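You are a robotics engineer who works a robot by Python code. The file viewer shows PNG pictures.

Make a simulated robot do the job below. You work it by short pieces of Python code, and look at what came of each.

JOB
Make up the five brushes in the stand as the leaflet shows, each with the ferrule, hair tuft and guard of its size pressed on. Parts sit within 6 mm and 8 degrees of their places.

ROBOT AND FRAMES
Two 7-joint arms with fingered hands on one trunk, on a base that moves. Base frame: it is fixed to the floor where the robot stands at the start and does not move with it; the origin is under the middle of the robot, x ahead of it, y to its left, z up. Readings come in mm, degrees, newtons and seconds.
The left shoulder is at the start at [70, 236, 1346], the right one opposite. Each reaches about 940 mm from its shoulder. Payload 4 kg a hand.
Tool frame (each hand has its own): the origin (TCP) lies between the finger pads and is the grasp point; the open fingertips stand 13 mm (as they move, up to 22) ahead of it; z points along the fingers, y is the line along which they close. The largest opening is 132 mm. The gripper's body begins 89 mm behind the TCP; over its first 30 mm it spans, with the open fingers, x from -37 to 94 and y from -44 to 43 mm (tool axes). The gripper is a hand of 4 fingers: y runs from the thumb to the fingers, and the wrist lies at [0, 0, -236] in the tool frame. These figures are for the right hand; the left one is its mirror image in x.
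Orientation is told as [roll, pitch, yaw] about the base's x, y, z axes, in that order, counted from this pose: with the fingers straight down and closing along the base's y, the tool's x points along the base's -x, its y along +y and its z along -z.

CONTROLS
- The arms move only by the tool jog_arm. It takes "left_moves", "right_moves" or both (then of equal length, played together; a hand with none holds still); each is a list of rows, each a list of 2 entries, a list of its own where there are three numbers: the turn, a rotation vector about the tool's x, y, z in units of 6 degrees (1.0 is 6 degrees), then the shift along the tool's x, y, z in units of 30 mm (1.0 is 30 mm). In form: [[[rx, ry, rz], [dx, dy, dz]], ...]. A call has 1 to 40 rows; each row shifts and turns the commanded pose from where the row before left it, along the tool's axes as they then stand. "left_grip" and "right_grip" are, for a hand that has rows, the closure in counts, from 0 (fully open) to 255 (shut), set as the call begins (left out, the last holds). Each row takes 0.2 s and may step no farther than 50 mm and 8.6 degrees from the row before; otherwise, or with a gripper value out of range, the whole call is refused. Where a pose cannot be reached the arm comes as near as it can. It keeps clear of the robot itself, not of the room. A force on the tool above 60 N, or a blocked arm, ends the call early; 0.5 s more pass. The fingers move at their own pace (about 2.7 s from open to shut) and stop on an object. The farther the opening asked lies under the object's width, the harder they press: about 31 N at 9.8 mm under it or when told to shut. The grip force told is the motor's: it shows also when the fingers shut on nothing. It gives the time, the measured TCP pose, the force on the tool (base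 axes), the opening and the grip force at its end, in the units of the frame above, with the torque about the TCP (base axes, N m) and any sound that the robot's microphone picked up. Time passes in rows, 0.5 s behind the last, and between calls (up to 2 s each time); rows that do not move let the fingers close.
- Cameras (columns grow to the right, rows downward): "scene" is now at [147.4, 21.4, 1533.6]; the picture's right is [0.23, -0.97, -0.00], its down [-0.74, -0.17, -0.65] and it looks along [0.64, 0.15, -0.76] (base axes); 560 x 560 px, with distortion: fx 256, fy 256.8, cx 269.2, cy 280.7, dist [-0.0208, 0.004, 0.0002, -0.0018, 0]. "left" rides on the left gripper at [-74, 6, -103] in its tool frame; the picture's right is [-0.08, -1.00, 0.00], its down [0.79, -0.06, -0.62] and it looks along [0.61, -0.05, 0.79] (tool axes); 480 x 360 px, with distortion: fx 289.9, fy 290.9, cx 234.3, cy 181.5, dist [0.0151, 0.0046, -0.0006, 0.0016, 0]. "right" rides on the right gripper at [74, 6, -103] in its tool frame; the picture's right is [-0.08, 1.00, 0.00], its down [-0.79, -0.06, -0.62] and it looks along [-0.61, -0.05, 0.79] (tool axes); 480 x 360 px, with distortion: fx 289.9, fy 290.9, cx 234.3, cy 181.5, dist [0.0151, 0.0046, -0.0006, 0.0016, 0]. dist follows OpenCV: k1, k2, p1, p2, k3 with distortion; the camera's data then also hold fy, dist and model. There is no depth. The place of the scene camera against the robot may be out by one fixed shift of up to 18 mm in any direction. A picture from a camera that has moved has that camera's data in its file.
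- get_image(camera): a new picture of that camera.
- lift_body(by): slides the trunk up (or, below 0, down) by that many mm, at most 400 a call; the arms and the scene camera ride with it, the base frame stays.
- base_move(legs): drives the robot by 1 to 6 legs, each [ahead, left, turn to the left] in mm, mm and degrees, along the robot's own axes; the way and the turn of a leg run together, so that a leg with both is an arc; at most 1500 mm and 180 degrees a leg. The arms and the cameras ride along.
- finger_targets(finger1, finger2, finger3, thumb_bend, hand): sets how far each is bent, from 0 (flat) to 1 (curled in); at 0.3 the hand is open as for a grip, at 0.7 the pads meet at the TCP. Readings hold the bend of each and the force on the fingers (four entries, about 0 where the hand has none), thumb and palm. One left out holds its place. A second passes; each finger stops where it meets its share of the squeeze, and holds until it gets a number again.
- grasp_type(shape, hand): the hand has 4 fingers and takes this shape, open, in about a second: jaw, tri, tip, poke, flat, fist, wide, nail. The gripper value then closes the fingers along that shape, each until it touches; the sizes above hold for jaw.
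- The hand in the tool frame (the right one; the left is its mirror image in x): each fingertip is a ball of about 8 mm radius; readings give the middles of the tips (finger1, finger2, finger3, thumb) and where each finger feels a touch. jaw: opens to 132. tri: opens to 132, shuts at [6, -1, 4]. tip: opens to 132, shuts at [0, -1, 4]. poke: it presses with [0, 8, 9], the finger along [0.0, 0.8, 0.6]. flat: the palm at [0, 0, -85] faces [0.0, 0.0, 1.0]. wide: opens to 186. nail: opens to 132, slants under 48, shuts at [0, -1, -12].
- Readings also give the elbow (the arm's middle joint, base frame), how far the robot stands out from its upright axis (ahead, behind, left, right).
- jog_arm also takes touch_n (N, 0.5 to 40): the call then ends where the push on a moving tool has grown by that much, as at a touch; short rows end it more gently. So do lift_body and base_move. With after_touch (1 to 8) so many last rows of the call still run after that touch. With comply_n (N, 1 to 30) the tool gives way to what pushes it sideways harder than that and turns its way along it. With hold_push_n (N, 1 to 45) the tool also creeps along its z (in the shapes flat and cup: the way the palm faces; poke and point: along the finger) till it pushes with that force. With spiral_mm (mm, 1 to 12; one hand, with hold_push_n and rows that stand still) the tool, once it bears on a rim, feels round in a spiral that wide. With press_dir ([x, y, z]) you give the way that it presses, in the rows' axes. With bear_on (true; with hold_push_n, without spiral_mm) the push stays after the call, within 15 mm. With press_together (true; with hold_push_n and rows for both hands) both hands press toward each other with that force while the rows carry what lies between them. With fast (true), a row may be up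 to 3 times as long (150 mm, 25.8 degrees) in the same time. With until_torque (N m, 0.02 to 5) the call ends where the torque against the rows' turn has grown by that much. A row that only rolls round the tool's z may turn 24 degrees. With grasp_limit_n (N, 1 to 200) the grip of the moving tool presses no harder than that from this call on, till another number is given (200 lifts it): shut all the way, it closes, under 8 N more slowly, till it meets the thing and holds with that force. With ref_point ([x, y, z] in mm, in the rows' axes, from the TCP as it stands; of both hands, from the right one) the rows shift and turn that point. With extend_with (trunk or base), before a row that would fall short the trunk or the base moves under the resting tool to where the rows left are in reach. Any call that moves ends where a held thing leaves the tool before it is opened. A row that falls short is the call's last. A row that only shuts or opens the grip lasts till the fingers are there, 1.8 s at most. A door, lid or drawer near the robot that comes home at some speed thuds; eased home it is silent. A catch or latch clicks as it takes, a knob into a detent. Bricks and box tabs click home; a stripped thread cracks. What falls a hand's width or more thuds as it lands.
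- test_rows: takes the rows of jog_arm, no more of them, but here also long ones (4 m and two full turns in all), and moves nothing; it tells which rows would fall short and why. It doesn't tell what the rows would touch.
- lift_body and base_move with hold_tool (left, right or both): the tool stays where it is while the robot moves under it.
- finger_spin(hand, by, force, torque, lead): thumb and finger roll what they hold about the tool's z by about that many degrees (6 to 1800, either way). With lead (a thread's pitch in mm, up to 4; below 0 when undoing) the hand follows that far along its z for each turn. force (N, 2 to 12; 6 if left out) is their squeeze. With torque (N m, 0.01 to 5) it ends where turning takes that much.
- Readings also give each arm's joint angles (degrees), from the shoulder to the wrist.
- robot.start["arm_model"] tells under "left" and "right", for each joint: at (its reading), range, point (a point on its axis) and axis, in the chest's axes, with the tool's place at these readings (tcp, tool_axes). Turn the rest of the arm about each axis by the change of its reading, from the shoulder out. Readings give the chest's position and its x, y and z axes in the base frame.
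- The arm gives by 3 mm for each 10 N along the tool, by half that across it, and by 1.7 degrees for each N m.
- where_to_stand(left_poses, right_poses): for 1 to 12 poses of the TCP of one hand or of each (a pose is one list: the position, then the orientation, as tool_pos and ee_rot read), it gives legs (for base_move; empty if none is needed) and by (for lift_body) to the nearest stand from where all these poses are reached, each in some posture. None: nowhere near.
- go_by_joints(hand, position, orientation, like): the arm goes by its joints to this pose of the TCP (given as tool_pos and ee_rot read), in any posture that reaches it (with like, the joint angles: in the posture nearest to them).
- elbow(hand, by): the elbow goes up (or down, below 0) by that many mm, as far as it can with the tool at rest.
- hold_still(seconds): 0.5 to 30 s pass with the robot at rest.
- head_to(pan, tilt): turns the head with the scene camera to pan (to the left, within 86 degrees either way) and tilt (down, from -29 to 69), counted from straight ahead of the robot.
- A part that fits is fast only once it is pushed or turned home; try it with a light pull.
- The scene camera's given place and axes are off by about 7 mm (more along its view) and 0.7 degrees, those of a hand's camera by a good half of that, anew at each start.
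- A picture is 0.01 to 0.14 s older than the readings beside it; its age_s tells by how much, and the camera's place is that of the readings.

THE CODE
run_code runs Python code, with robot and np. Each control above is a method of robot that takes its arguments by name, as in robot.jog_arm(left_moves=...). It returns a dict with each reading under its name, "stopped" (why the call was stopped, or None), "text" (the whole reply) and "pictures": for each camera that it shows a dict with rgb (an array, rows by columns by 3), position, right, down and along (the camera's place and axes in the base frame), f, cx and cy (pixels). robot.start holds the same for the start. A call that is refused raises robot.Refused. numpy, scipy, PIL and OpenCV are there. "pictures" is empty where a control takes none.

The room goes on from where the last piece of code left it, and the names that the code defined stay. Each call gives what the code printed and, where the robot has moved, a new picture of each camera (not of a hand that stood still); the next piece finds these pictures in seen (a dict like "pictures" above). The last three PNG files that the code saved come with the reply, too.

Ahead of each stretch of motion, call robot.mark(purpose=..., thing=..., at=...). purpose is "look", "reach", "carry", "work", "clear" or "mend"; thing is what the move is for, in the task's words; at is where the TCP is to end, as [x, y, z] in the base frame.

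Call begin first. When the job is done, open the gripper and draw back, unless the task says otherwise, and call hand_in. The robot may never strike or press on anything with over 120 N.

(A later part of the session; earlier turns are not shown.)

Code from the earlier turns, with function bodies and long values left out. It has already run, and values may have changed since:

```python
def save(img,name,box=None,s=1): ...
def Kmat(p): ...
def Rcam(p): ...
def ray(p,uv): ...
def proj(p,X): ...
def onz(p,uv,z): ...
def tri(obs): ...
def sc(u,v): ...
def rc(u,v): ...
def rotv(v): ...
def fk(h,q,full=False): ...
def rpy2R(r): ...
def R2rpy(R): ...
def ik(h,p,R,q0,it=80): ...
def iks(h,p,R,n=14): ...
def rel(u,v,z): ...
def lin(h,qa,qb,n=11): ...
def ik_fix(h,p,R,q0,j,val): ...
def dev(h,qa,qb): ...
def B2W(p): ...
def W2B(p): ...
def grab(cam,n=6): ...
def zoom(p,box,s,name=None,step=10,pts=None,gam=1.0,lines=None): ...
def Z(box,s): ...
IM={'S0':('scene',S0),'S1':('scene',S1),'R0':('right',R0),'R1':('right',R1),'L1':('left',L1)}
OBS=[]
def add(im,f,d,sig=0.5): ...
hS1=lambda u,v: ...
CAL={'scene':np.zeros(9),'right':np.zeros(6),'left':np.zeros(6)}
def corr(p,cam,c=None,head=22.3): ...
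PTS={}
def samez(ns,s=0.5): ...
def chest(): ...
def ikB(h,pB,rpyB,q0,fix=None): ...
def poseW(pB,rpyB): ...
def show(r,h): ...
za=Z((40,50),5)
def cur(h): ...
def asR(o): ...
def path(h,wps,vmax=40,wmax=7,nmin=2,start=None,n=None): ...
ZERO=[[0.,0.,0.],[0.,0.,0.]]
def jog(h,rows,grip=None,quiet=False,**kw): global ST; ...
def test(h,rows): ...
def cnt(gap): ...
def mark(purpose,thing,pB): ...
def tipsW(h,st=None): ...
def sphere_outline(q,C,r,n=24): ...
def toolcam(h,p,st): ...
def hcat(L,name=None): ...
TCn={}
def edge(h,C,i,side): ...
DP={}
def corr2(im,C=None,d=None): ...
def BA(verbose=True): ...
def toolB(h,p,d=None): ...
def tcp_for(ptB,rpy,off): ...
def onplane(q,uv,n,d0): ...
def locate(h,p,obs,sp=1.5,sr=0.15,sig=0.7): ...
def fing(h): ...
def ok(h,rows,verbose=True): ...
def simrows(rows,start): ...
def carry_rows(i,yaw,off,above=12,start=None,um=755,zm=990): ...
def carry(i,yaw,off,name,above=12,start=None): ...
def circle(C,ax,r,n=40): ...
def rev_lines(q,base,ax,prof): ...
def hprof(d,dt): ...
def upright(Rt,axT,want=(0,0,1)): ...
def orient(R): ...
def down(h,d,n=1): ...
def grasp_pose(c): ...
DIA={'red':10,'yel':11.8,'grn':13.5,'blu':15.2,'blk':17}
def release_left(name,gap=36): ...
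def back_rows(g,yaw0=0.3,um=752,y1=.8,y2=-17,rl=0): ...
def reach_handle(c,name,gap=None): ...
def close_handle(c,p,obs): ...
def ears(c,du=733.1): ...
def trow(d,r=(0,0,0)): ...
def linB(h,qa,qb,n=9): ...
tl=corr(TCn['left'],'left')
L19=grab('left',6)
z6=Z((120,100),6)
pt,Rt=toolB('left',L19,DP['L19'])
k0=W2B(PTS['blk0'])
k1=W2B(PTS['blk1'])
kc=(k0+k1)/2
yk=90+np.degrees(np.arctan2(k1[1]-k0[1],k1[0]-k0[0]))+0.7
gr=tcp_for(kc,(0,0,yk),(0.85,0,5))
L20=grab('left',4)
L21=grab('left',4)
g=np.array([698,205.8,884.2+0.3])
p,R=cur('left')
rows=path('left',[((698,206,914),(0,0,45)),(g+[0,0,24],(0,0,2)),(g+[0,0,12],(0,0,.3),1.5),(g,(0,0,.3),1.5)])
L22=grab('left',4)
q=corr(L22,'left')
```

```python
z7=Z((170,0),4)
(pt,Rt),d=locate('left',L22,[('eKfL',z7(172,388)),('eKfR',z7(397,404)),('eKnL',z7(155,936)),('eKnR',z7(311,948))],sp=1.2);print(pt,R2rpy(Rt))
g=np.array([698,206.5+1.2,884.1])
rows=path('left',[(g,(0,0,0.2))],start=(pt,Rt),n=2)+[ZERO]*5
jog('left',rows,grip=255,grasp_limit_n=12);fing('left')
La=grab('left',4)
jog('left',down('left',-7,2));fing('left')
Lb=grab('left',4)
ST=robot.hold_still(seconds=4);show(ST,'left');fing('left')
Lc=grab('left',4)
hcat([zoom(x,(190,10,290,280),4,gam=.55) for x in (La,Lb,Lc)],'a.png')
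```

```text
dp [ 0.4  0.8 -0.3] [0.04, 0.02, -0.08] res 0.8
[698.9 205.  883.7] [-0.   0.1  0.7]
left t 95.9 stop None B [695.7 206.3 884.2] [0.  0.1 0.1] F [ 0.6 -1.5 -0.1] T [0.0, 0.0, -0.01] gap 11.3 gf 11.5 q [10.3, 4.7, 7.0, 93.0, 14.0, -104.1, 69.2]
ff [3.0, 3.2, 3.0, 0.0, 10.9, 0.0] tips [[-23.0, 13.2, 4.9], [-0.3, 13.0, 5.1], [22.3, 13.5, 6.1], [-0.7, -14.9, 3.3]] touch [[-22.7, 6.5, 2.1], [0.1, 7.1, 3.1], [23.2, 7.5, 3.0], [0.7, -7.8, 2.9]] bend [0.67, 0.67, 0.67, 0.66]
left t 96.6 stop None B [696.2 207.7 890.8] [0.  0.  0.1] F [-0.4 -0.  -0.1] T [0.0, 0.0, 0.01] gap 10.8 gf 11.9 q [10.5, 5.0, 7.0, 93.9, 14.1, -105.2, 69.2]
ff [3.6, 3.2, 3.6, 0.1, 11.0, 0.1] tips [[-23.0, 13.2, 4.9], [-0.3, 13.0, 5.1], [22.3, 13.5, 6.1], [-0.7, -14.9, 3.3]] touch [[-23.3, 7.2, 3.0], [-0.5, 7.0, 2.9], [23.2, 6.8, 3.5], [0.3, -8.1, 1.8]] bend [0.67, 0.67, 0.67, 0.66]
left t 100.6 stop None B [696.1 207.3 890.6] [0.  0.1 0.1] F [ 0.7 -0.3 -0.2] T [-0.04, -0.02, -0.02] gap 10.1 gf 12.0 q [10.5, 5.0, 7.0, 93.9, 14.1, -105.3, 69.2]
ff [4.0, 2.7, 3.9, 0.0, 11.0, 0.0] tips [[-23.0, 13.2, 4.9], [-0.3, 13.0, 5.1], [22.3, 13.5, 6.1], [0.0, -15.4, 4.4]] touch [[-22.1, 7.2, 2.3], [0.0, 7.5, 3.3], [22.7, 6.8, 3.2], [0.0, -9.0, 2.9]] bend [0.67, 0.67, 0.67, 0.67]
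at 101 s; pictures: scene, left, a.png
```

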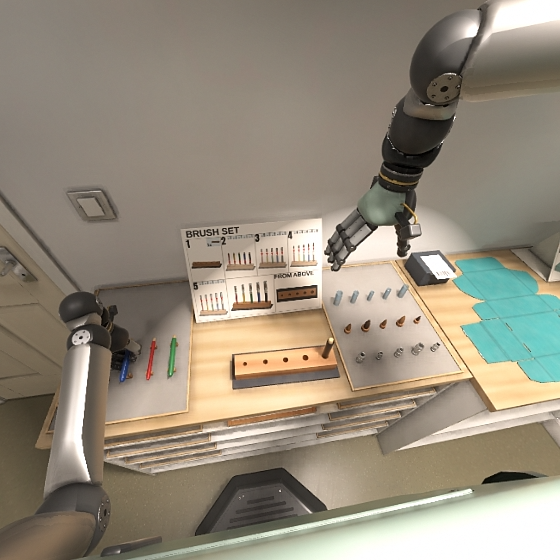

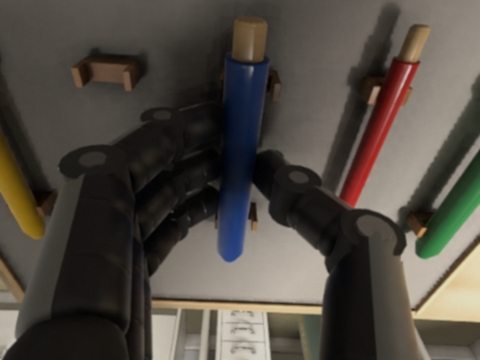

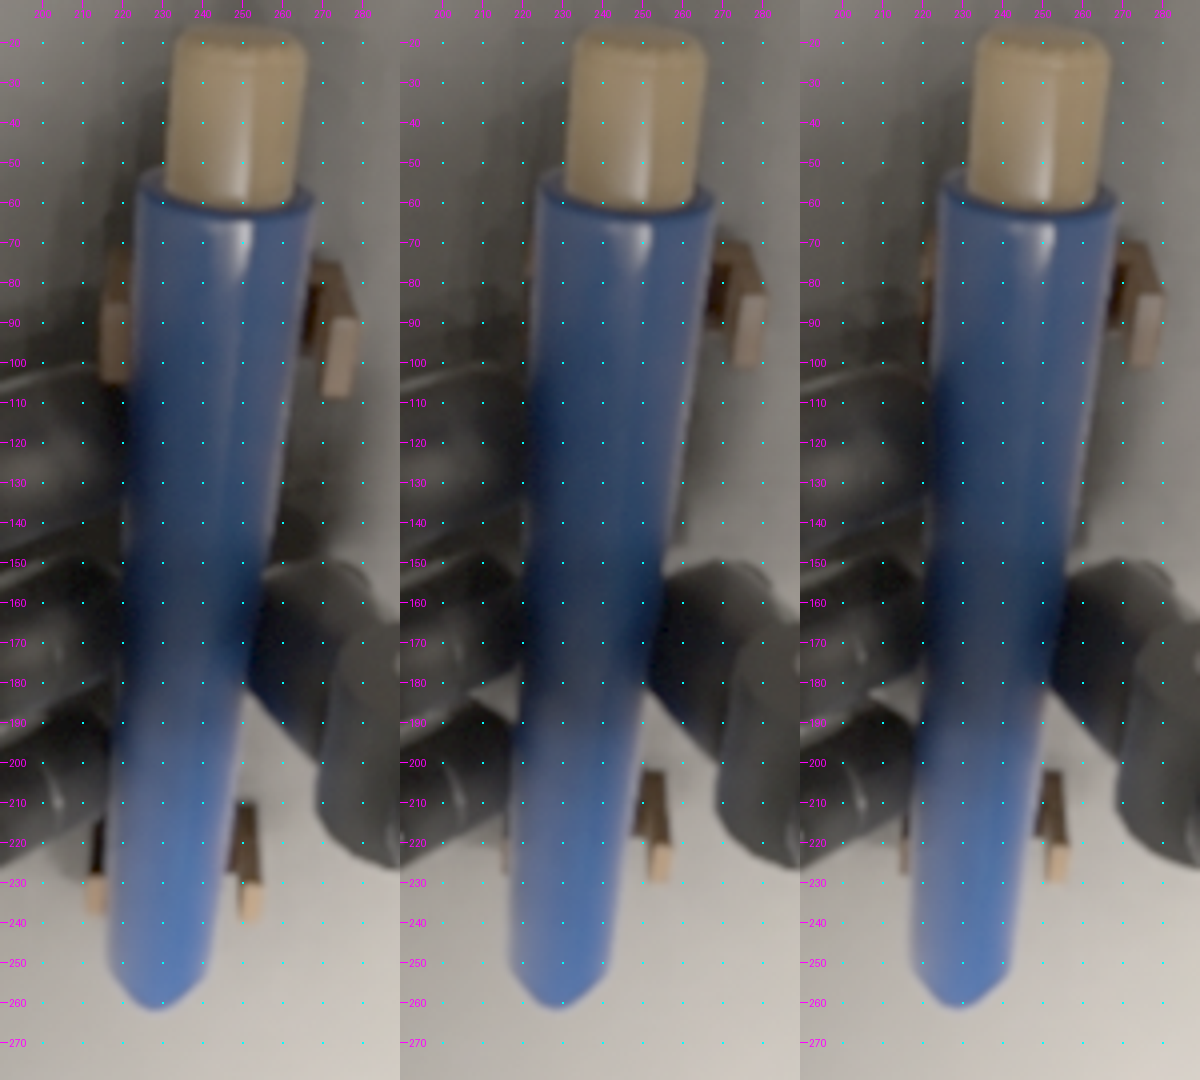

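```python
H={i:W2B(PTS['h%d'%i]) for i in range(1,6)}
def carry_rows(i,yaw,off,above=12,start=None,um=755,zm=968,y2=.45):
    p,R=start or cur('left');o=(0,-90,yaw)
    end=tcp_for(H[i]+[0,0,above],o,off);dv=p[1]-end[1]
    w=[] if p[2]>889 else [(p+[0,0,8],R,1.2)]
    return end,path('left',w+[(np.array([p[0]+0.25*(um-p[0]),p[1],918]),(0,-14,0),1.3),((um,p[1]-0.17*dv,zm),(0,-55,yaw*y2)),((0.5*(um+end[0])-10,end[1]+0.35*dv,1002),(0,-88,yaw*.86)),(end,o,3)],vmax=34,wmax=6.5,start=(p,R))
def carry(i,yaw,off,name,above=12,start=None):
    for um,y2 in((730,.45),(745,.45),(760,.45),(745,.2),(770,.45)):
        end,rows=carry_rows(i,yaw,off,above,start,um,y2=y2)
        if ok('left',rows):
            mark("carry",name,end+[0,0,-35]);jog('left',rows);fing('left');print(um,len(rows),end);return end
    print('NO PATH')
end=carry(4,-42,(63,-1.5,0.5),"blue handle",above=10)
L23=grab('left',8);q=corr(L23,'left')
zoom(L23,(140,205,340,360),6,'a.png',gam=.6,pts=proj(q,[PTS[n] for n in('h5','h4','h3')]))
hcat([zoom(x,(200,10,290,300),4,gam=.6) for x in (Lc,L23)],'b.png')
```

```text
left t 107.3 stop None B [ 624.2 -288.9  981.1] [148.1 -89.8 170. ] F [ 0.6 -0.1 -0.4] T [-0.02, -0.05, 0.02] gap 9.9 gf 11.0 q [-20.7, -6.2, -29.0, 94.9, -15.2, 6.6, 72.5]
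ff [3.7, 3.1, 3.7, 0.0, 10.9, 0.0] tips [[-23.0, 13.2, 4.9], [-0.3, 13.0, 5.1], [22.3, 13.5, 6.1], [-0.7, -14.7, 4.2]] touch [[-23.1, 7.3, 2.9], [-0.3, 7.0, 3.2], [23.5, 6.9, 2.9], [0.1, -8.2, 2.7]] bend [0.67, 0.67, 0.67, 0.67]
730 24 [ 623.1 -289.   979.6]
at 107 s; pictures: scene, left, a.png, b.png
```

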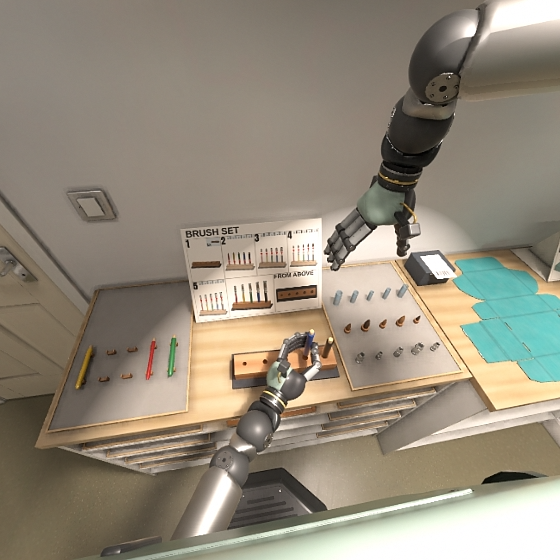

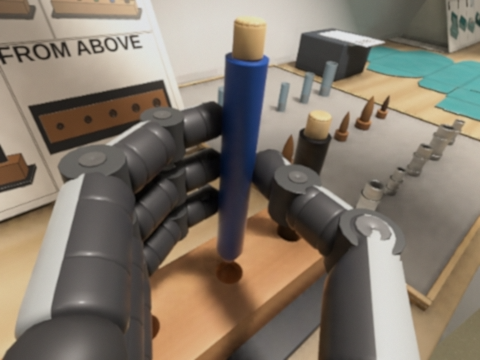

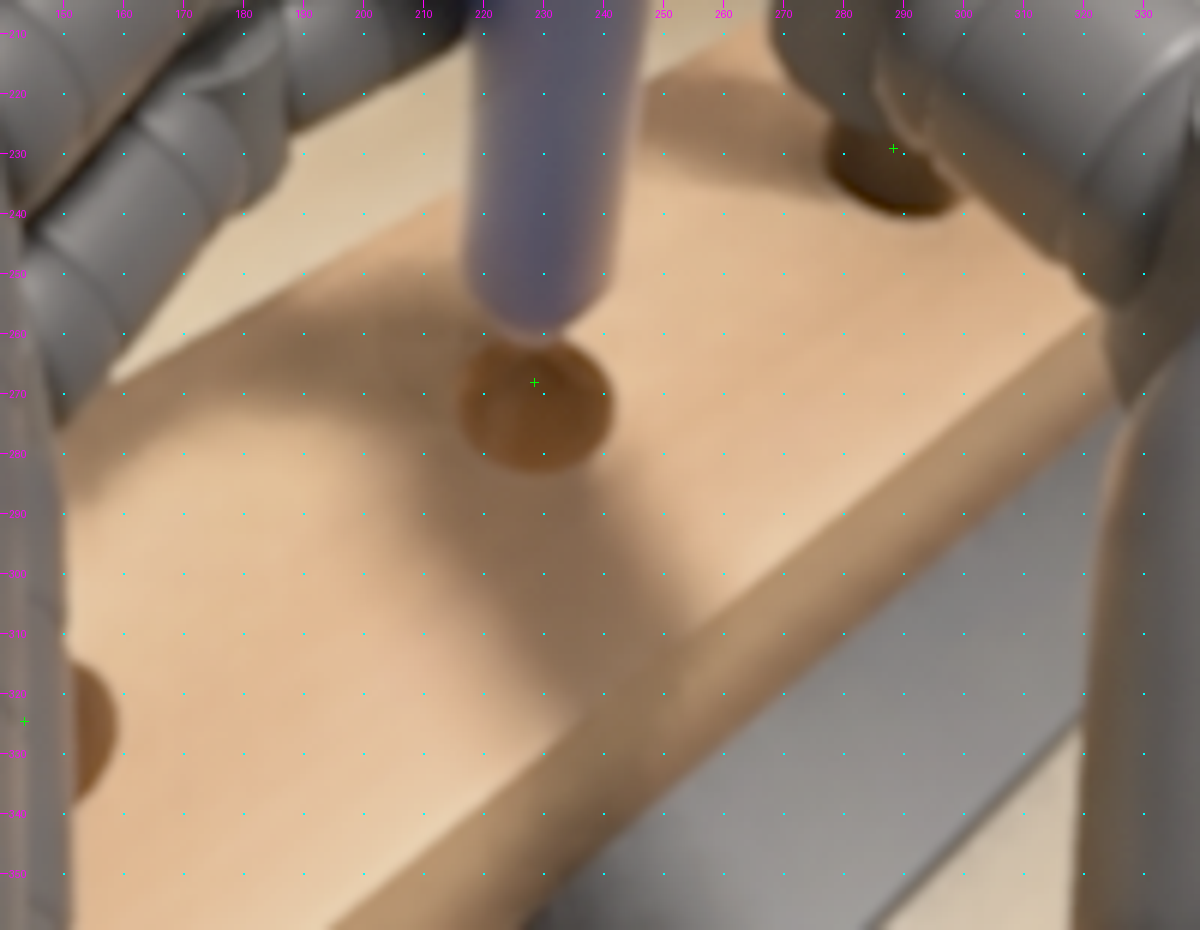

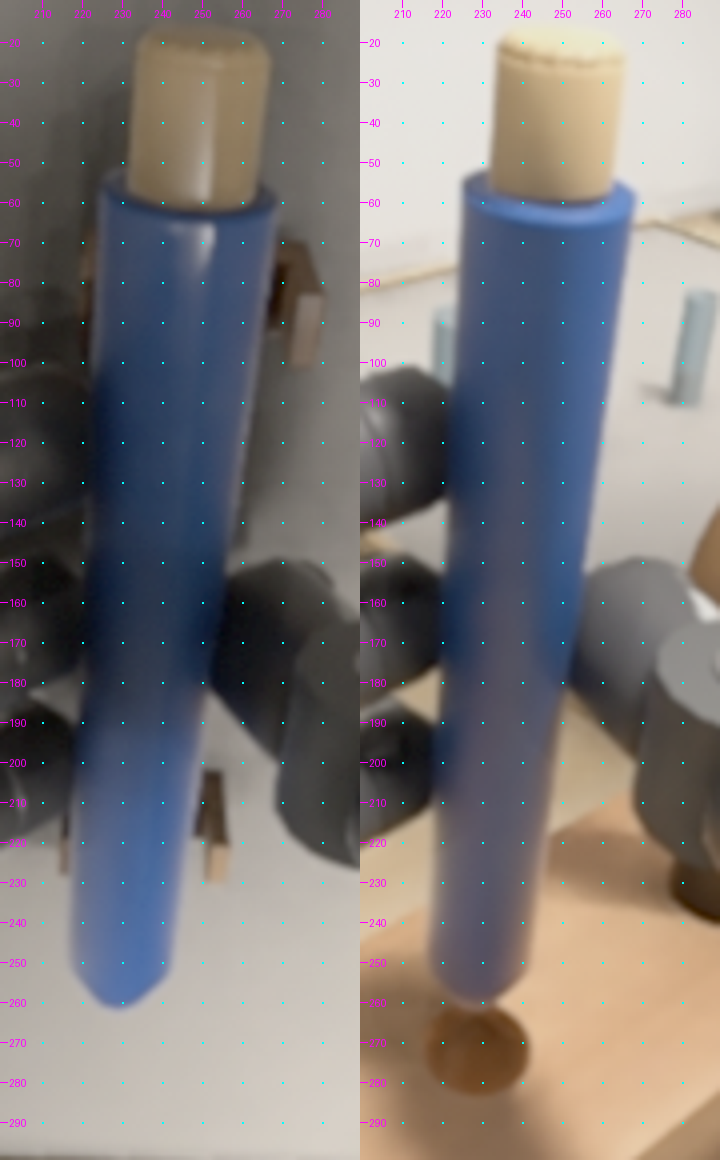

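```python
def insert_handle(i,p,holepx,toppx,lowpx,z0,name,depth=26,extra=[]):
    tl=corr(TCn['left'],'left')
    (pt,Rt),d=locate('left',p,[('h%d'%i,holepx)]+extra,sp=1.2,sig=0.5)
    a=onplane(tl,toppx,(0,0,1),z0);c=onplane(tl,lowpx,(0,0,1),z0);ax=(a-c)/np.linalg.norm(a-c);foot=a-ax*127
    print('foot',foot,'hole',Rt.T@(H[i]-pt),'ax',ax.round(3).tolist(),'predicted foot px',proj(tl,foot+[0,0,-DIA_*0.2]))
    Rn=upright(Rt,ax)
    w1=tcp_for(H[i]+[0,0,3],Rn,foot);w2=tcp_for(H[i]+[0,0,-depth],Rn,foot)
    rows=path('left',[(w1,Rn,2.5),(w2,Rn)],start=(pt,Rt),vmax=5)
    if ok('left',rows):
        mark("carry",name,w2);jog('left',rows,touch_n=4);fing('left');print(w2)
DIA_=15.2
insert_handle(4,L23,(228.9,271.8),(249.7,19.3),(229.4,249.5),0.5,"blue handle")
```

```text
dp [ 1.2 -0.8  1. ] [-0.02, -0.09, 0.01] res 0.2
foot [64.  -1.4  0.5] hole [74.7 -2.2 -2. ] ax [-1.0, 0.002, -0.0] predicted foot px [[228.6 261.8]]
left t 110.5 stop None B [ 620.6 -287.   941.7] [143.5 -89.8 174.5] F [-0.5 -0.7  0.3] T [-0.04, 0.01, -0.04] gap 9.5 gf 11.6 q [-18.7, -5.9, -28.2, 87.4, -16.0, 12.5, 72.1]
ff [3.9, 3.0, 3.2, 0.0, 11.2, 0.0] tips [[-23.0, 13.2, 4.9], [-0.3, 13.0, 5.1], [22.3, 13.5, 6.1], [-0.7, -14.7, 4.2]] touch [[-22.5, 6.7, 2.1], [0.3, 6.6, 2.9], [23.4, 6.8, 3.2], [0.0, -9.0, 3.0]] bend [0.67, 0.67, 0.67, 0.67]
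[ 622.9 -289.2  944.7]
at 111 s; pictures: scene, left
```

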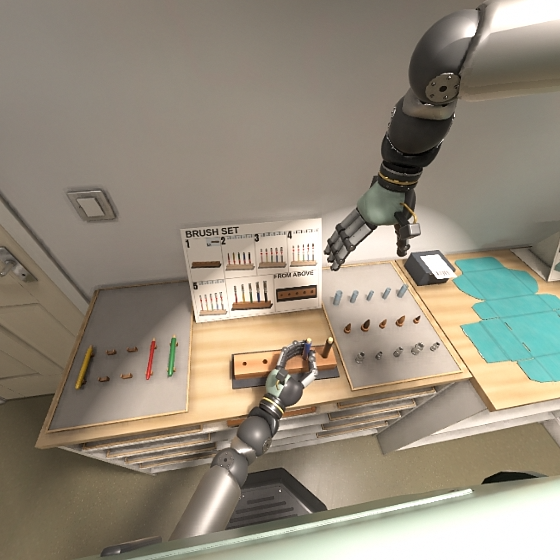

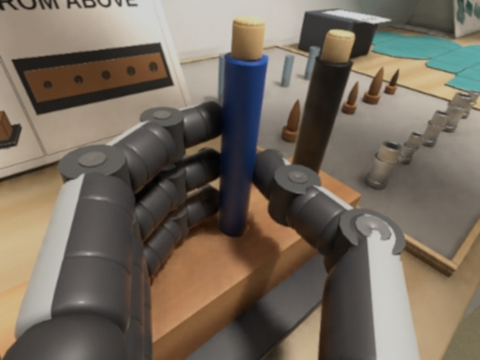

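```python
def grasp_pose(c):
    a=W2B(PTS[c+'0']);b=W2B(PTS[c+'1']);u=697.8
    return np.array([u,np.interp(u,[a[0],b[0]],[a[1],b[1]])+1.0,W2B(PTS['grn1'])[2]+(DIA[c]-13.5)/2+{'red':1.2,'yel':0.8}.get(c,0.5)])
def ears(c,du=734.2):
    a=W2B(PTS[c+'0']);b=W2B(PTS[c+'1']);v=np.interp(du,[a[0],b[0]],[a[1],b[1]]);z=W2B(PTS['grn1'])[2]+(DIA[c]-13.5)/2-1.7
    return B2W([du,v+DIA[c]/2+2.5,z]),B2W([du,v-DIA[c]/2-2.5,z])
def back_rows(g,yaw0=0.3,um=735,y1=.8,y2=-17,rl=0):
    p,R=cur('left');dv=g[1]-p[1];yaw=orient(R)[0]
    return path('left',[(p+[-2,0.1*dv,12],(0,-90,yaw*(0.75+.25*y1))),((640,p[1]+0.45*dv,980),(0,-82,yaw*y1)),((um-8,g[1]-0.14*dv,965),(rl,-48,y2)),(g+[8,0,38],(rl*.5,-14,y2*.25)),(g+[0,0,15],(0,-1,yaw0),1.3),(g+[0,0,2],(0,0,yaw0),1.5)],vmax=44,wmax=7.8)
def reach_handle(c,name,gap=None):
    g=grasp_pose(c)
    for y1,y2,rl in((.6,0,0),(.45,14,0),(.4,22,0),(.3,20,10),(.2,30,10)):
        rows=back_rows(g,y1=y1,y2=y2,rl=rl)
        if ok('left',rows):
            mark("reach",name,g);jog('left',rows,grip=None if gap is None else cnt(gap));print(g,y2);return g
    print('NO PATH')
print(W2B(PTS['eGfL']),W2B(ears('grn')[0]),W2B(PTS['eRfL']),W2B(ears('red')[0]))
release_left("blue handle",34)
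L24=grab('left',6)
g=reach_handle('grn',"green handle")
L25=grab('left',4);q=corr(L25,'left')
zoom(L25,(170,0,310,290),4,'a.png',gam=.55,pts=proj(q,[PTS['grn1'],PTS['grns'],PTS['grn0'],*ears('grn'),*ears('grn',654.4)]))
zoom(L24,(150,20,400,260),4,'b.png',gam=.8,step=20)
```

```text
[734.3  93.8 881.1] [734.2  94.1 880.1] [734.1 151.8 878.9] [734.2 152.6 878.3]
left t 113.2 stop None B [ 599.3 -266.1  947.4] [ 125.6  -89.8 -167.3] F [0.2 0.6 0.1] T [0.0, 0.01, 0.0] gap 32.9 gf 0.1 q [-22.8, -3.3, -27.8, 92.5, -16.6, 12.5, 72.5]
left t 117.5 stop None B [698.1  85.  882.3] [0.2 0.2 0. ] F [0.2 0.3 0.1] T [0.01, 0.02, 0.0] gap 32.2 gf 0.1 q [14.0, 7.7, -20.8, 91.0, 45.7, -106.5, 64.5]
[697.8  85.7 882.3] 0
at 118 s; pictures: scene, left, a.png, b.png
```

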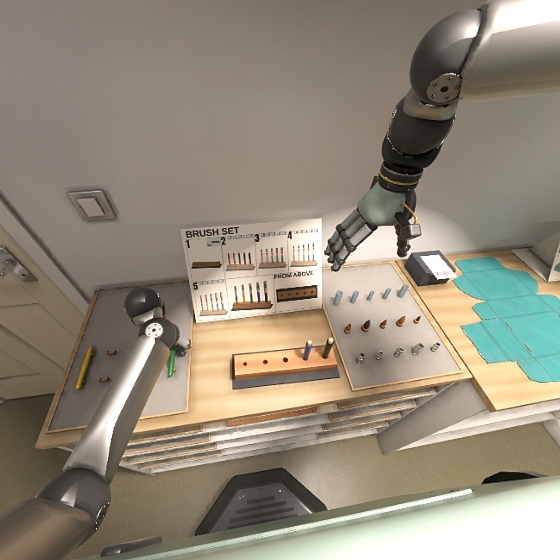

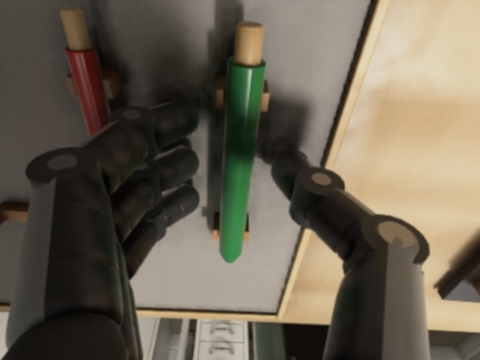

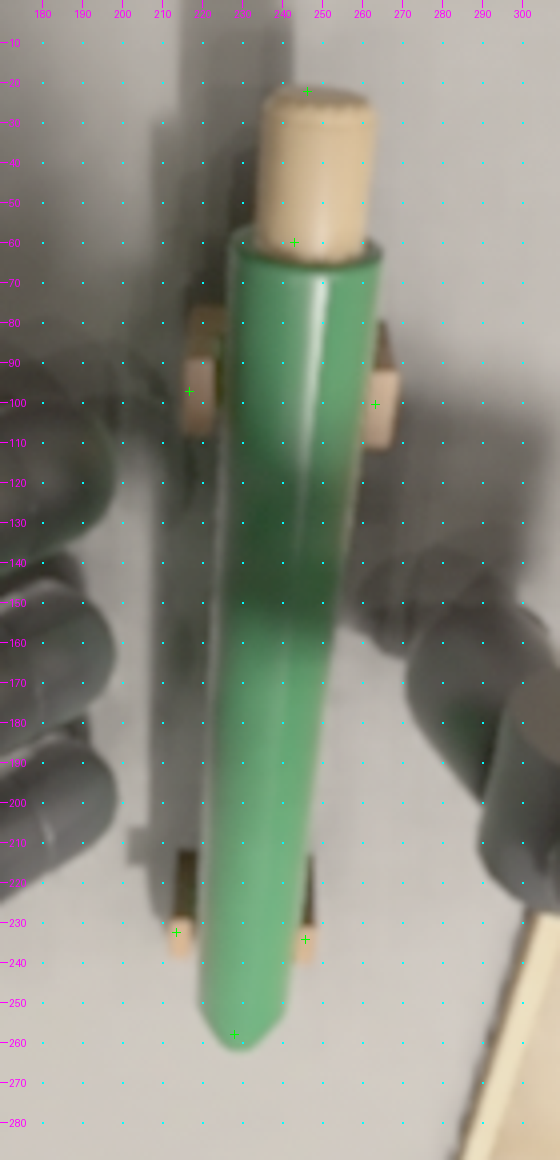

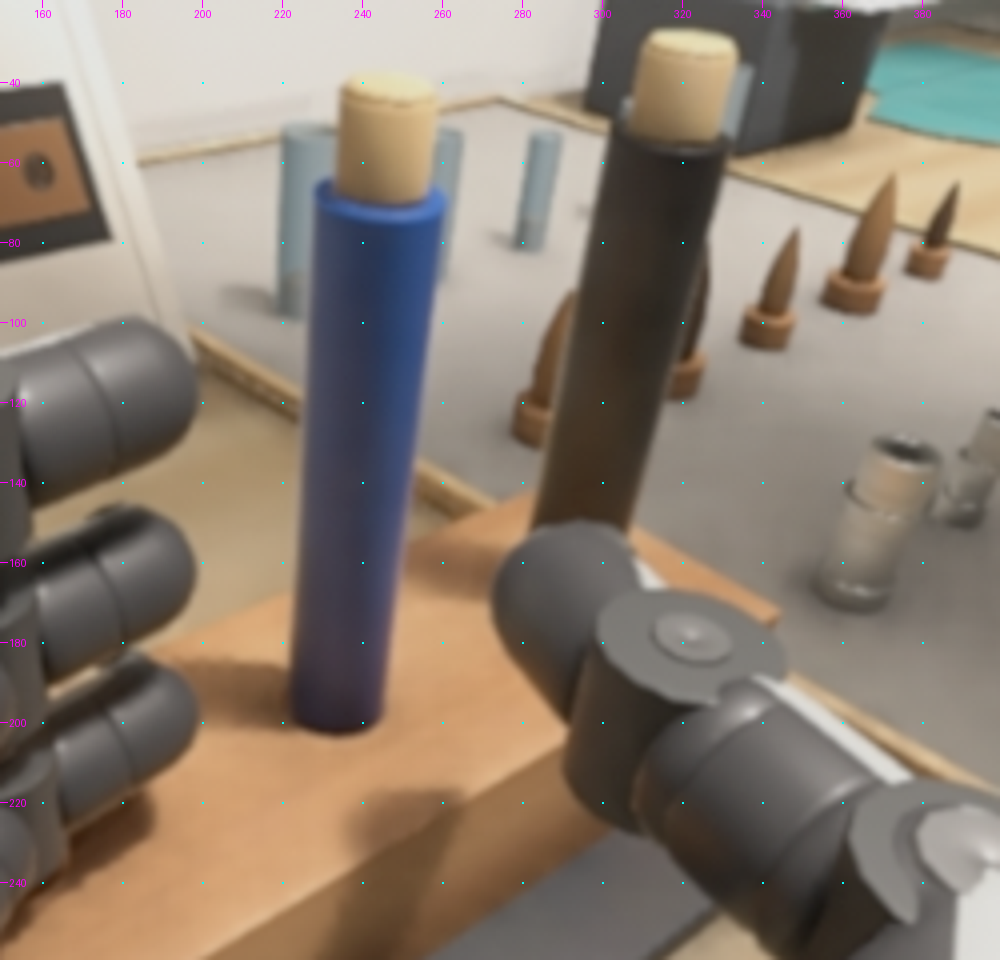

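```python
q=corr(L24,'left');z8=Z((150,20),4)
for n,uv,i in(('blue top',z8(389,86),4),('black top',z8(690,42),5)):
    o,d=ray(q,uv);t=((B2W(H[i])-o)[:2]@d[:2])/(d[:2]@d[:2]);print(n,W2B(o+d*t),H[i])
def close_handle(c,p,obs):
    (pt,Rt),d=locate('left',p,obs,sp=1.2)
    g=grasp_pose(c);print('at',pt,'goal',g)
    rows=path('left',[(g,(0,0,0.2))],start=(pt,Rt),n=2)+[ZERO]*5
    jog('left',rows,grip=255,grasp_limit_n=12);fing('left')
    ff=ST['left_finger forces'];return ff[4]>7 and min(ff[:3])>1.2
good=close_handle('grn',L25,[('grn1',z7(321,98)),('grns',z7(306,247)),(ears('grn')[0],z7(198,397)),(ears('grn')[1],z7(382,410)),(ears('grn',654.4)[0],z7(180,937)),(ears('grn',654.4)[1],z7(305,943))])
L26=grab('left',4)
if good:
    end=carry(3,-40,(63.5,-1.3,0.5),"green handle",above=10)
    L27=grab('left',8);q=corr(L27,'left')
    zoom(L27,(140,205,340,360),6,'a.png',gam=.6,pts=proj(q,[PTS[n] for n in('h2','h4','h3')]))
    hcat([zoom(x,(200,10,290,300),4,gam=.6) for x in (L26,L27)],'b.png')
```

```text
blue top [ 622.3 -290.6  995.3] [ 622.5 -290.4  906.6]
black top [ 620.  -345.6  995.5] [ 620.1 -345.5  906.6]
dp [ 0.3  0.9 -0.4] [0.03, -0.01, 0.18] res 1.2
at [699.8  86.  882.4] goal [697.8  85.7 882.3]
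left t 119.3 stop None B [696.8  84.2 884.5] [-0.3 -0.3  0.1] F [ 0.4 -0.1  0.7] T [-0.04, -0.02, 0.05] gap 7.1 gf 12.3 q [13.4, 7.4, -20.2, 91.8, 45.9, -106.2, 64.0]
ff [4.3, 3.3, 3.5, 0.0, 12.2, 0.0] tips [[-23.0, 12.1, 5.6], [-0.2, 13.3, 5.4], [22.8, 13.3, 4.5], [-0.1, -13.1, 4.7]] touch [[-23.3, 6.6, 3.1], [0.2, 6.8, 3.1], [23.2, 6.6, 3.5], [-0.2, -4.6, 2.4]] bend [0.67, 0.67, 0.67, 0.68]
left t 125.5 stop None B [ 625.  -233.3  979.7] [ -5.7 -89.5 -34.1] F [-0.9 -0.2 -0.5] T [-0.03, 0.0, -0.02] gap 7.3 gf 12.1 q [-22.3, -0.2, -27.3, 100.1, -14.0, 6.9, 77.7]
ff [4.0, 3.9, 3.9, 0.0, 11.9, 0.1] tips [[-23.0, 12.1, 5.6], [0.0, 12.2, 5.4], [22.8, 12.3, 5.2], [-0.1, -13.1, 4.7]] touch [[-23.4, 6.7, 4.0], [0.1, 7.3, 2.7], [23.2, 6.9, 2.6], [0.1, -7.3, 2.9]] bend [0.67, 0.67, 0.67, 0.68]
730 22 [ 625.  -232.7  980.1]
at 125 s; pictures: scene, left, a.png, b.png
```

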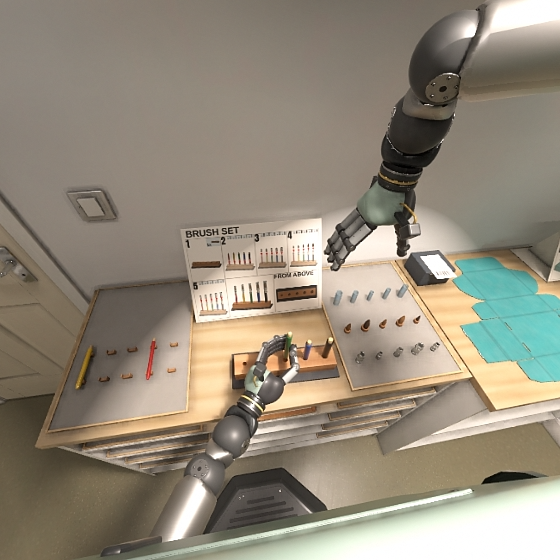

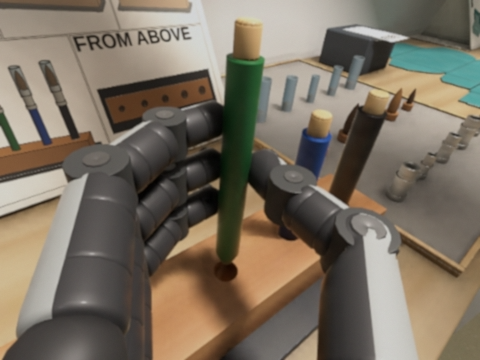

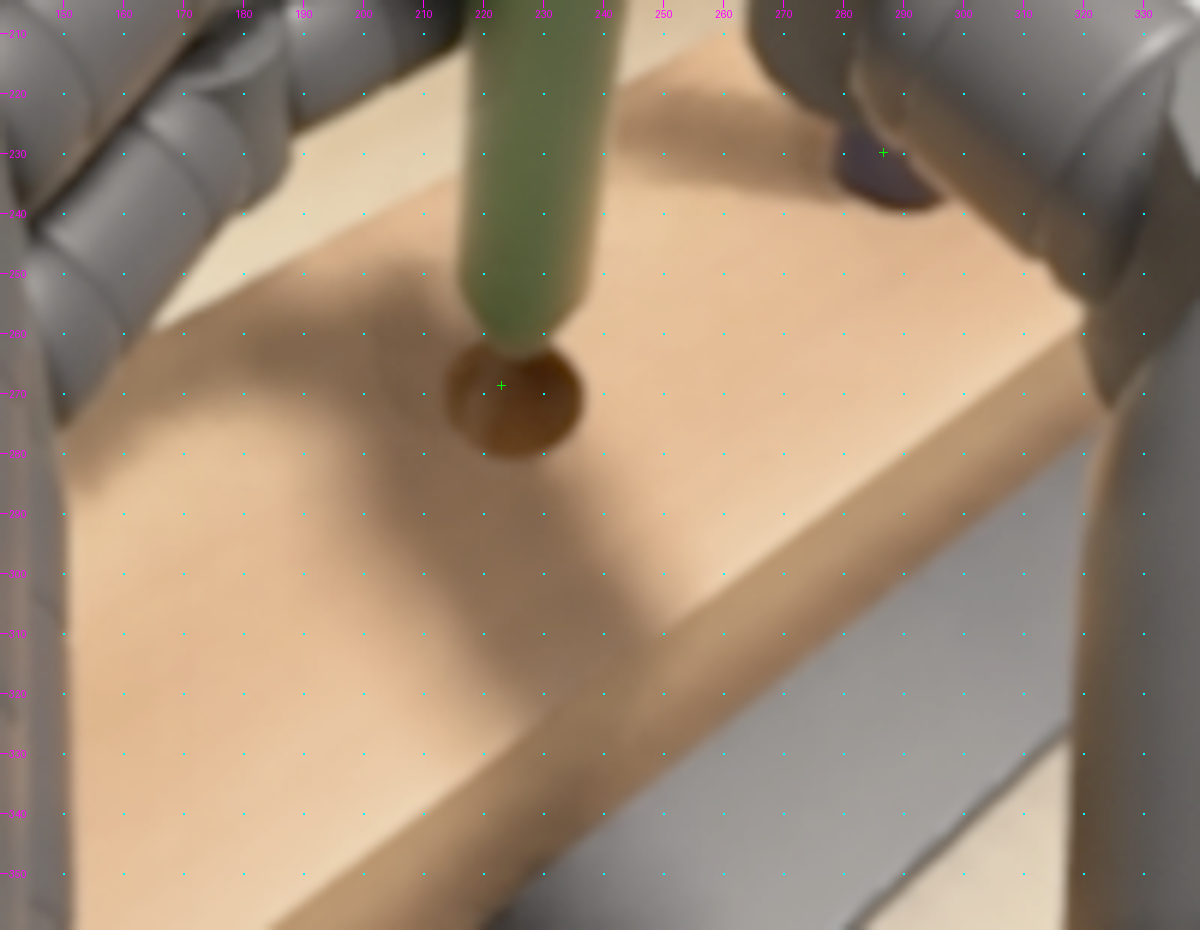

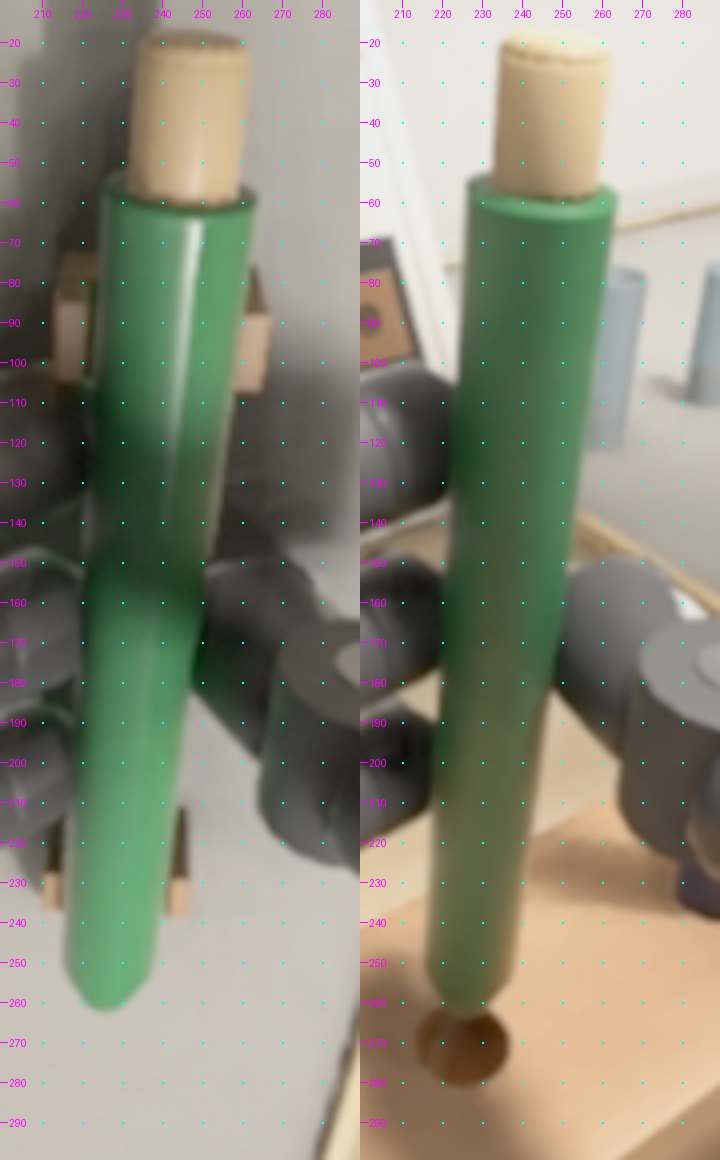

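```python
DIA_=13.5
insert_handle(3,L27,(225.0,270.8),(248.3,19.7),(227.0,250.5),-0.3,"green handle")
if ST['stopped'] is None and ST['left_tool_pos'][2]<950:
    release_left("green handle",32)
    L28=grab('left',6)
    g=reach_handle('yel',"yellow handle")
    L29=grab('left',4);q=corr(L29,'left')
    zoom(L29,(170,0,310,290),4,'a.png',gam=.55,pts=proj(q,[PTS['yel1'],PTS['yel0'],*ears('yel'),*ears('yel',654.4)]))
    zoom(L28,(150,20,400,260),4,'b.png',gam=.8,step=20)
```

```text
dp [1.2 0.3 0.5] [0.02, -0.06, 0.03] res 0.1
foot [64.1  0.1 -0.3] hole [74.1  0.4 -1.8] ax [-1.0, -0.005, 0.0] predicted foot px [[226.2 262.4]]
left t 127.9 stop None B [ 623.6 -232.1  944.6] [-71.7 -89.4  31.7] F [-0.8 -0.3  0.4] T [-0.0, -0.01, 0.0] gap 7.4 gf 12.0 q [-20.6, 0.0, -26.6, 93.2, -14.7, 12.6, 77.8]
ff [4.3, 3.8, 3.3, 0.0, 12.5, 0.1] tips [[-23.0, 12.1, 5.6], [0.0, 12.2, 5.4], [22.8, 12.3, 5.2], [-0.1, -13.1, 4.7]] touch [[-22.9, 7.4, 3.7], [0.3, 7.2, 3.2], [22.8, 6.6, 2.8], [-0.2, -6.9, 2.6]] bend [0.67, 0.68, 0.68, 0.68]
[ 625.  -234.   944.7]
left t 130.4 stop None B [ 602.7 -212.4  947.6] [-62.1 -89.5  22.2] F [-1.   0.6 -0.1] T [0.05, -0.02, 0.05] gap 31.9 gf 0.1 q [-24.5, 2.5, -25.9, 97.2, -15.2, 13.2, 78.2]
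row 18, 19 ( ... (row 18: joint 5, 7 at its end (1 is at the shoulder); short by 10.0 mm and 7.0 degrees; another posture of th
left t 136.2 stop None B [696.5 322.6 883.1] [-0.2 -0.4  0.4] F [-0.1  0.8 -0.1] T [-0.0, -0.01, 0.01] gap 31.9 gf 0.0 q [22.4, 3.8, 42.2, 79.1, -55.8, -104.2, 104.7]
[697.8 322.6 881.7] 14
at 136 s; pictures: scene, left, a.png, b.png
```

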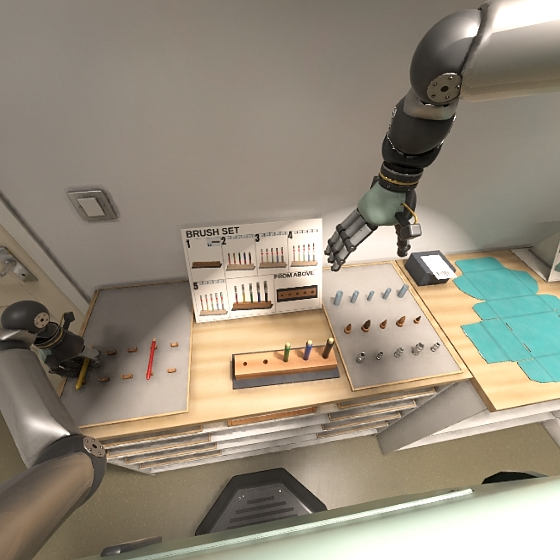

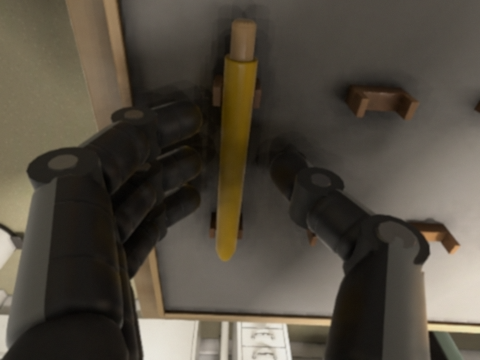

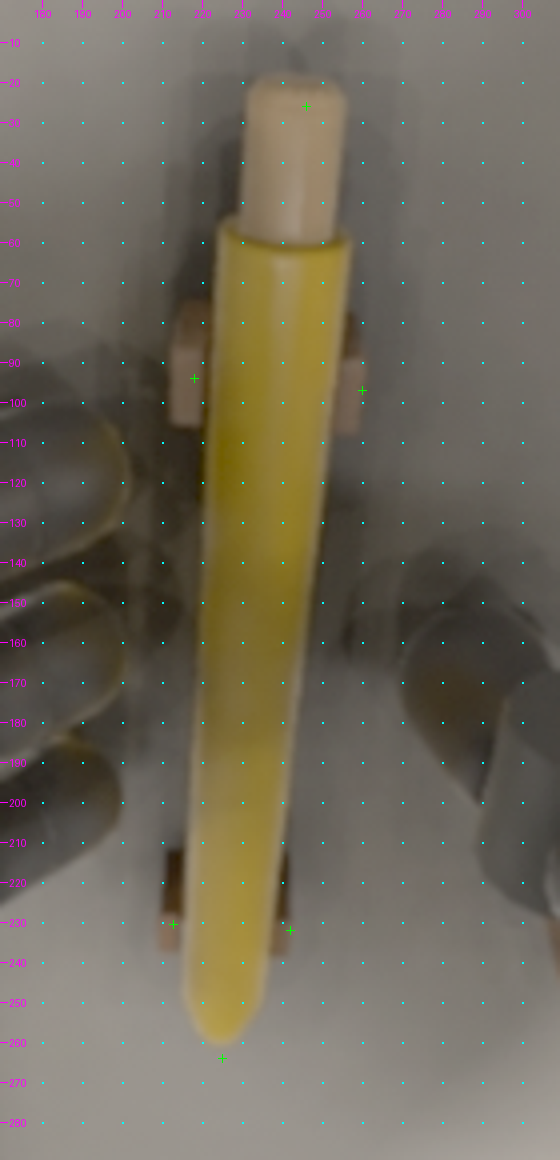

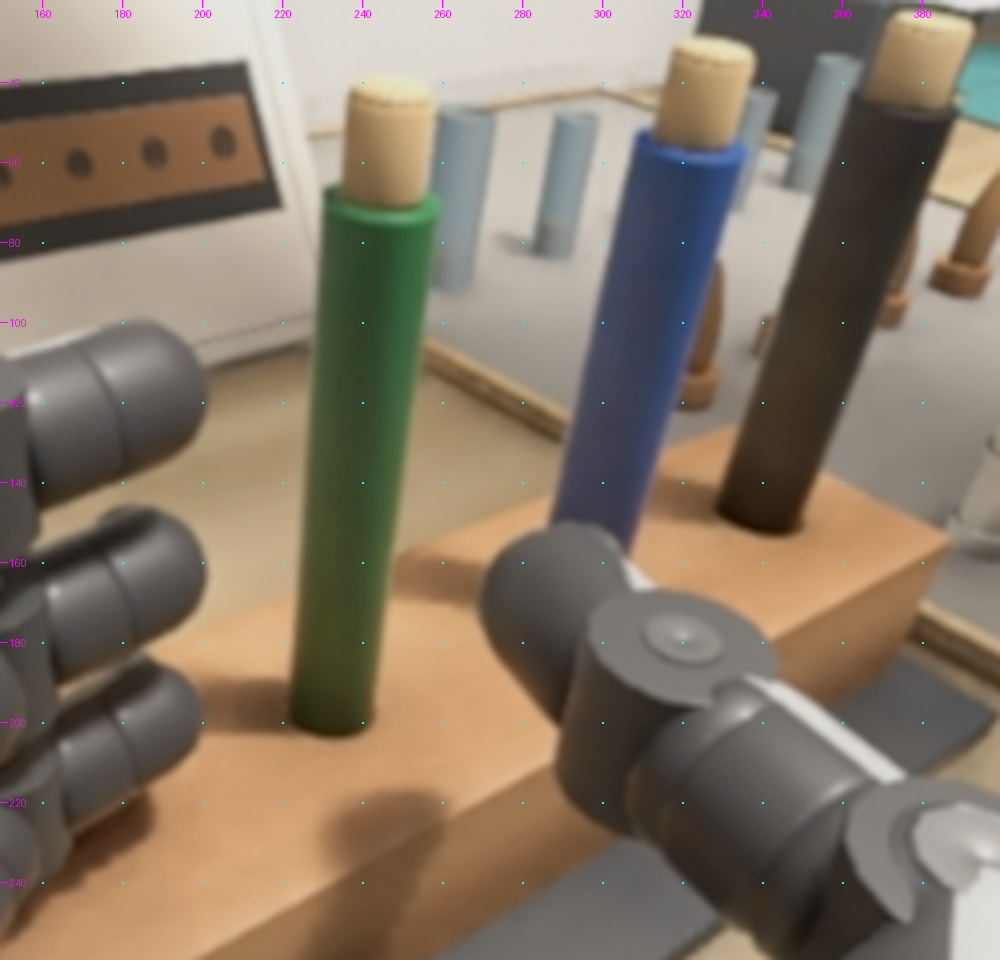

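```python
zy=W2B(PTS['grn1'])[2]-0.85
vy=W2B(onz(corr2('L2'),za(134,66),zy));print(vy)
PTS['yel0']=B2W([634.3,vy[1]-0.5,zy]);PTS['yel1']=B2W([761.3,vy[1],zy])
OBS[:]=[o for o in OBS if not o[1].startswith('yel')]
good=close_handle('yel',L29,[('yel1',z7(297,84)),(ears('yel')[0],z7(187,386)),(ears('yel')[1],z7(350,396)),(ears('yel',654.4)[0],z7(170,932)),(ears('yel',654.4)[1],z7(279,938))])
L30=grab('left',4)
if good:
    end=carry(2,-38,(64,-1.0,0.3),"yellow handle",above=10)
    if end is not None:
        L31=grab('left',8);q=corr(L31,'left')
        zoom(L31,(140,205,340,360),6,'a.png',gam=.6,pts=proj(q,[PTS[n] for n in('h2','h1','h3')]))
        hcat([zoom(x,(200,10,290,300),4,gam=.6) for x in (L30,L31)],'b.png')
```

```text
[760.7 324.1 880.9]
dp [ 0.3  1.4 -0.7] [0.05, -0.04, 0.06] res 1.4
at [699.1 322.7 882.2] goal [697.8 324.9 881.7]
left t 138.0 stop None B [696.2 324.1 881.2] [0.  0.3 0.4] F [ 0.1 -0.8  0.4] T [0.02, -0.01, 0.0] gap 8.0 gf 12.2 q [22.6, 4.2, 41.9, 78.4, -55.5, -104.4, 104.7]
ff [3.1, 3.6, 3.0, 0.0, 9.8, 0.0] tips [[-23.5, 10.7, 5.2], [-0.1, 11.4, 5.3], [23.6, 10.9, 5.7], [-0.5, -13.5, 3.1]] touch [[-23.1, 4.4, 2.0], [0.0, 4.5, 1.8], [23.3, 4.9, 1.8], [-0.4, -6.2, 1.0]] bend [0.69, 0.68, 0.68, 0.67]
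row 8, 9, 10 ... (row 8: the arm would meet the robot's body; short by 8.0 mm and 3.0 degrees; another posture of the arm reach
row 10, 11,  ... (row 10: the arm would meet the robot's body; short by 18.0 mm and 6.0 degrees; another posture of the arm rea
left t 144.6 stop None B [ 622.6 -176.   980.4] [-174.6  -89.7  136.2] F [-0.   0.7  0.1] T [-0.0, -0.01, 0.02] gap 7.1 gf 11.7 q [-28.5, -6.5, -10.6, 103.8, -31.4, 6.2, 73.9]
ff [2.5, 4.4, 2.5, 0.0, 9.4, 0.0] tips [[-23.1, 9.6, 5.0], [-0.3, 10.2, 5.6], [23.2, 9.6, 4.9], [0.7, -11.9, 2.9]] touch [[-22.9, 4.7, 1.8], [0.2, 5.2, 1.6], [23.6, 4.5, 2.5], [-0.1, -5.9, 2.0]] bend [0.69, 0.69, 0.69, 0.68]
760 26 [ 627.2 -177.3  980.7]
at 145 s; pictures: scene, left, a.png, b.png
```

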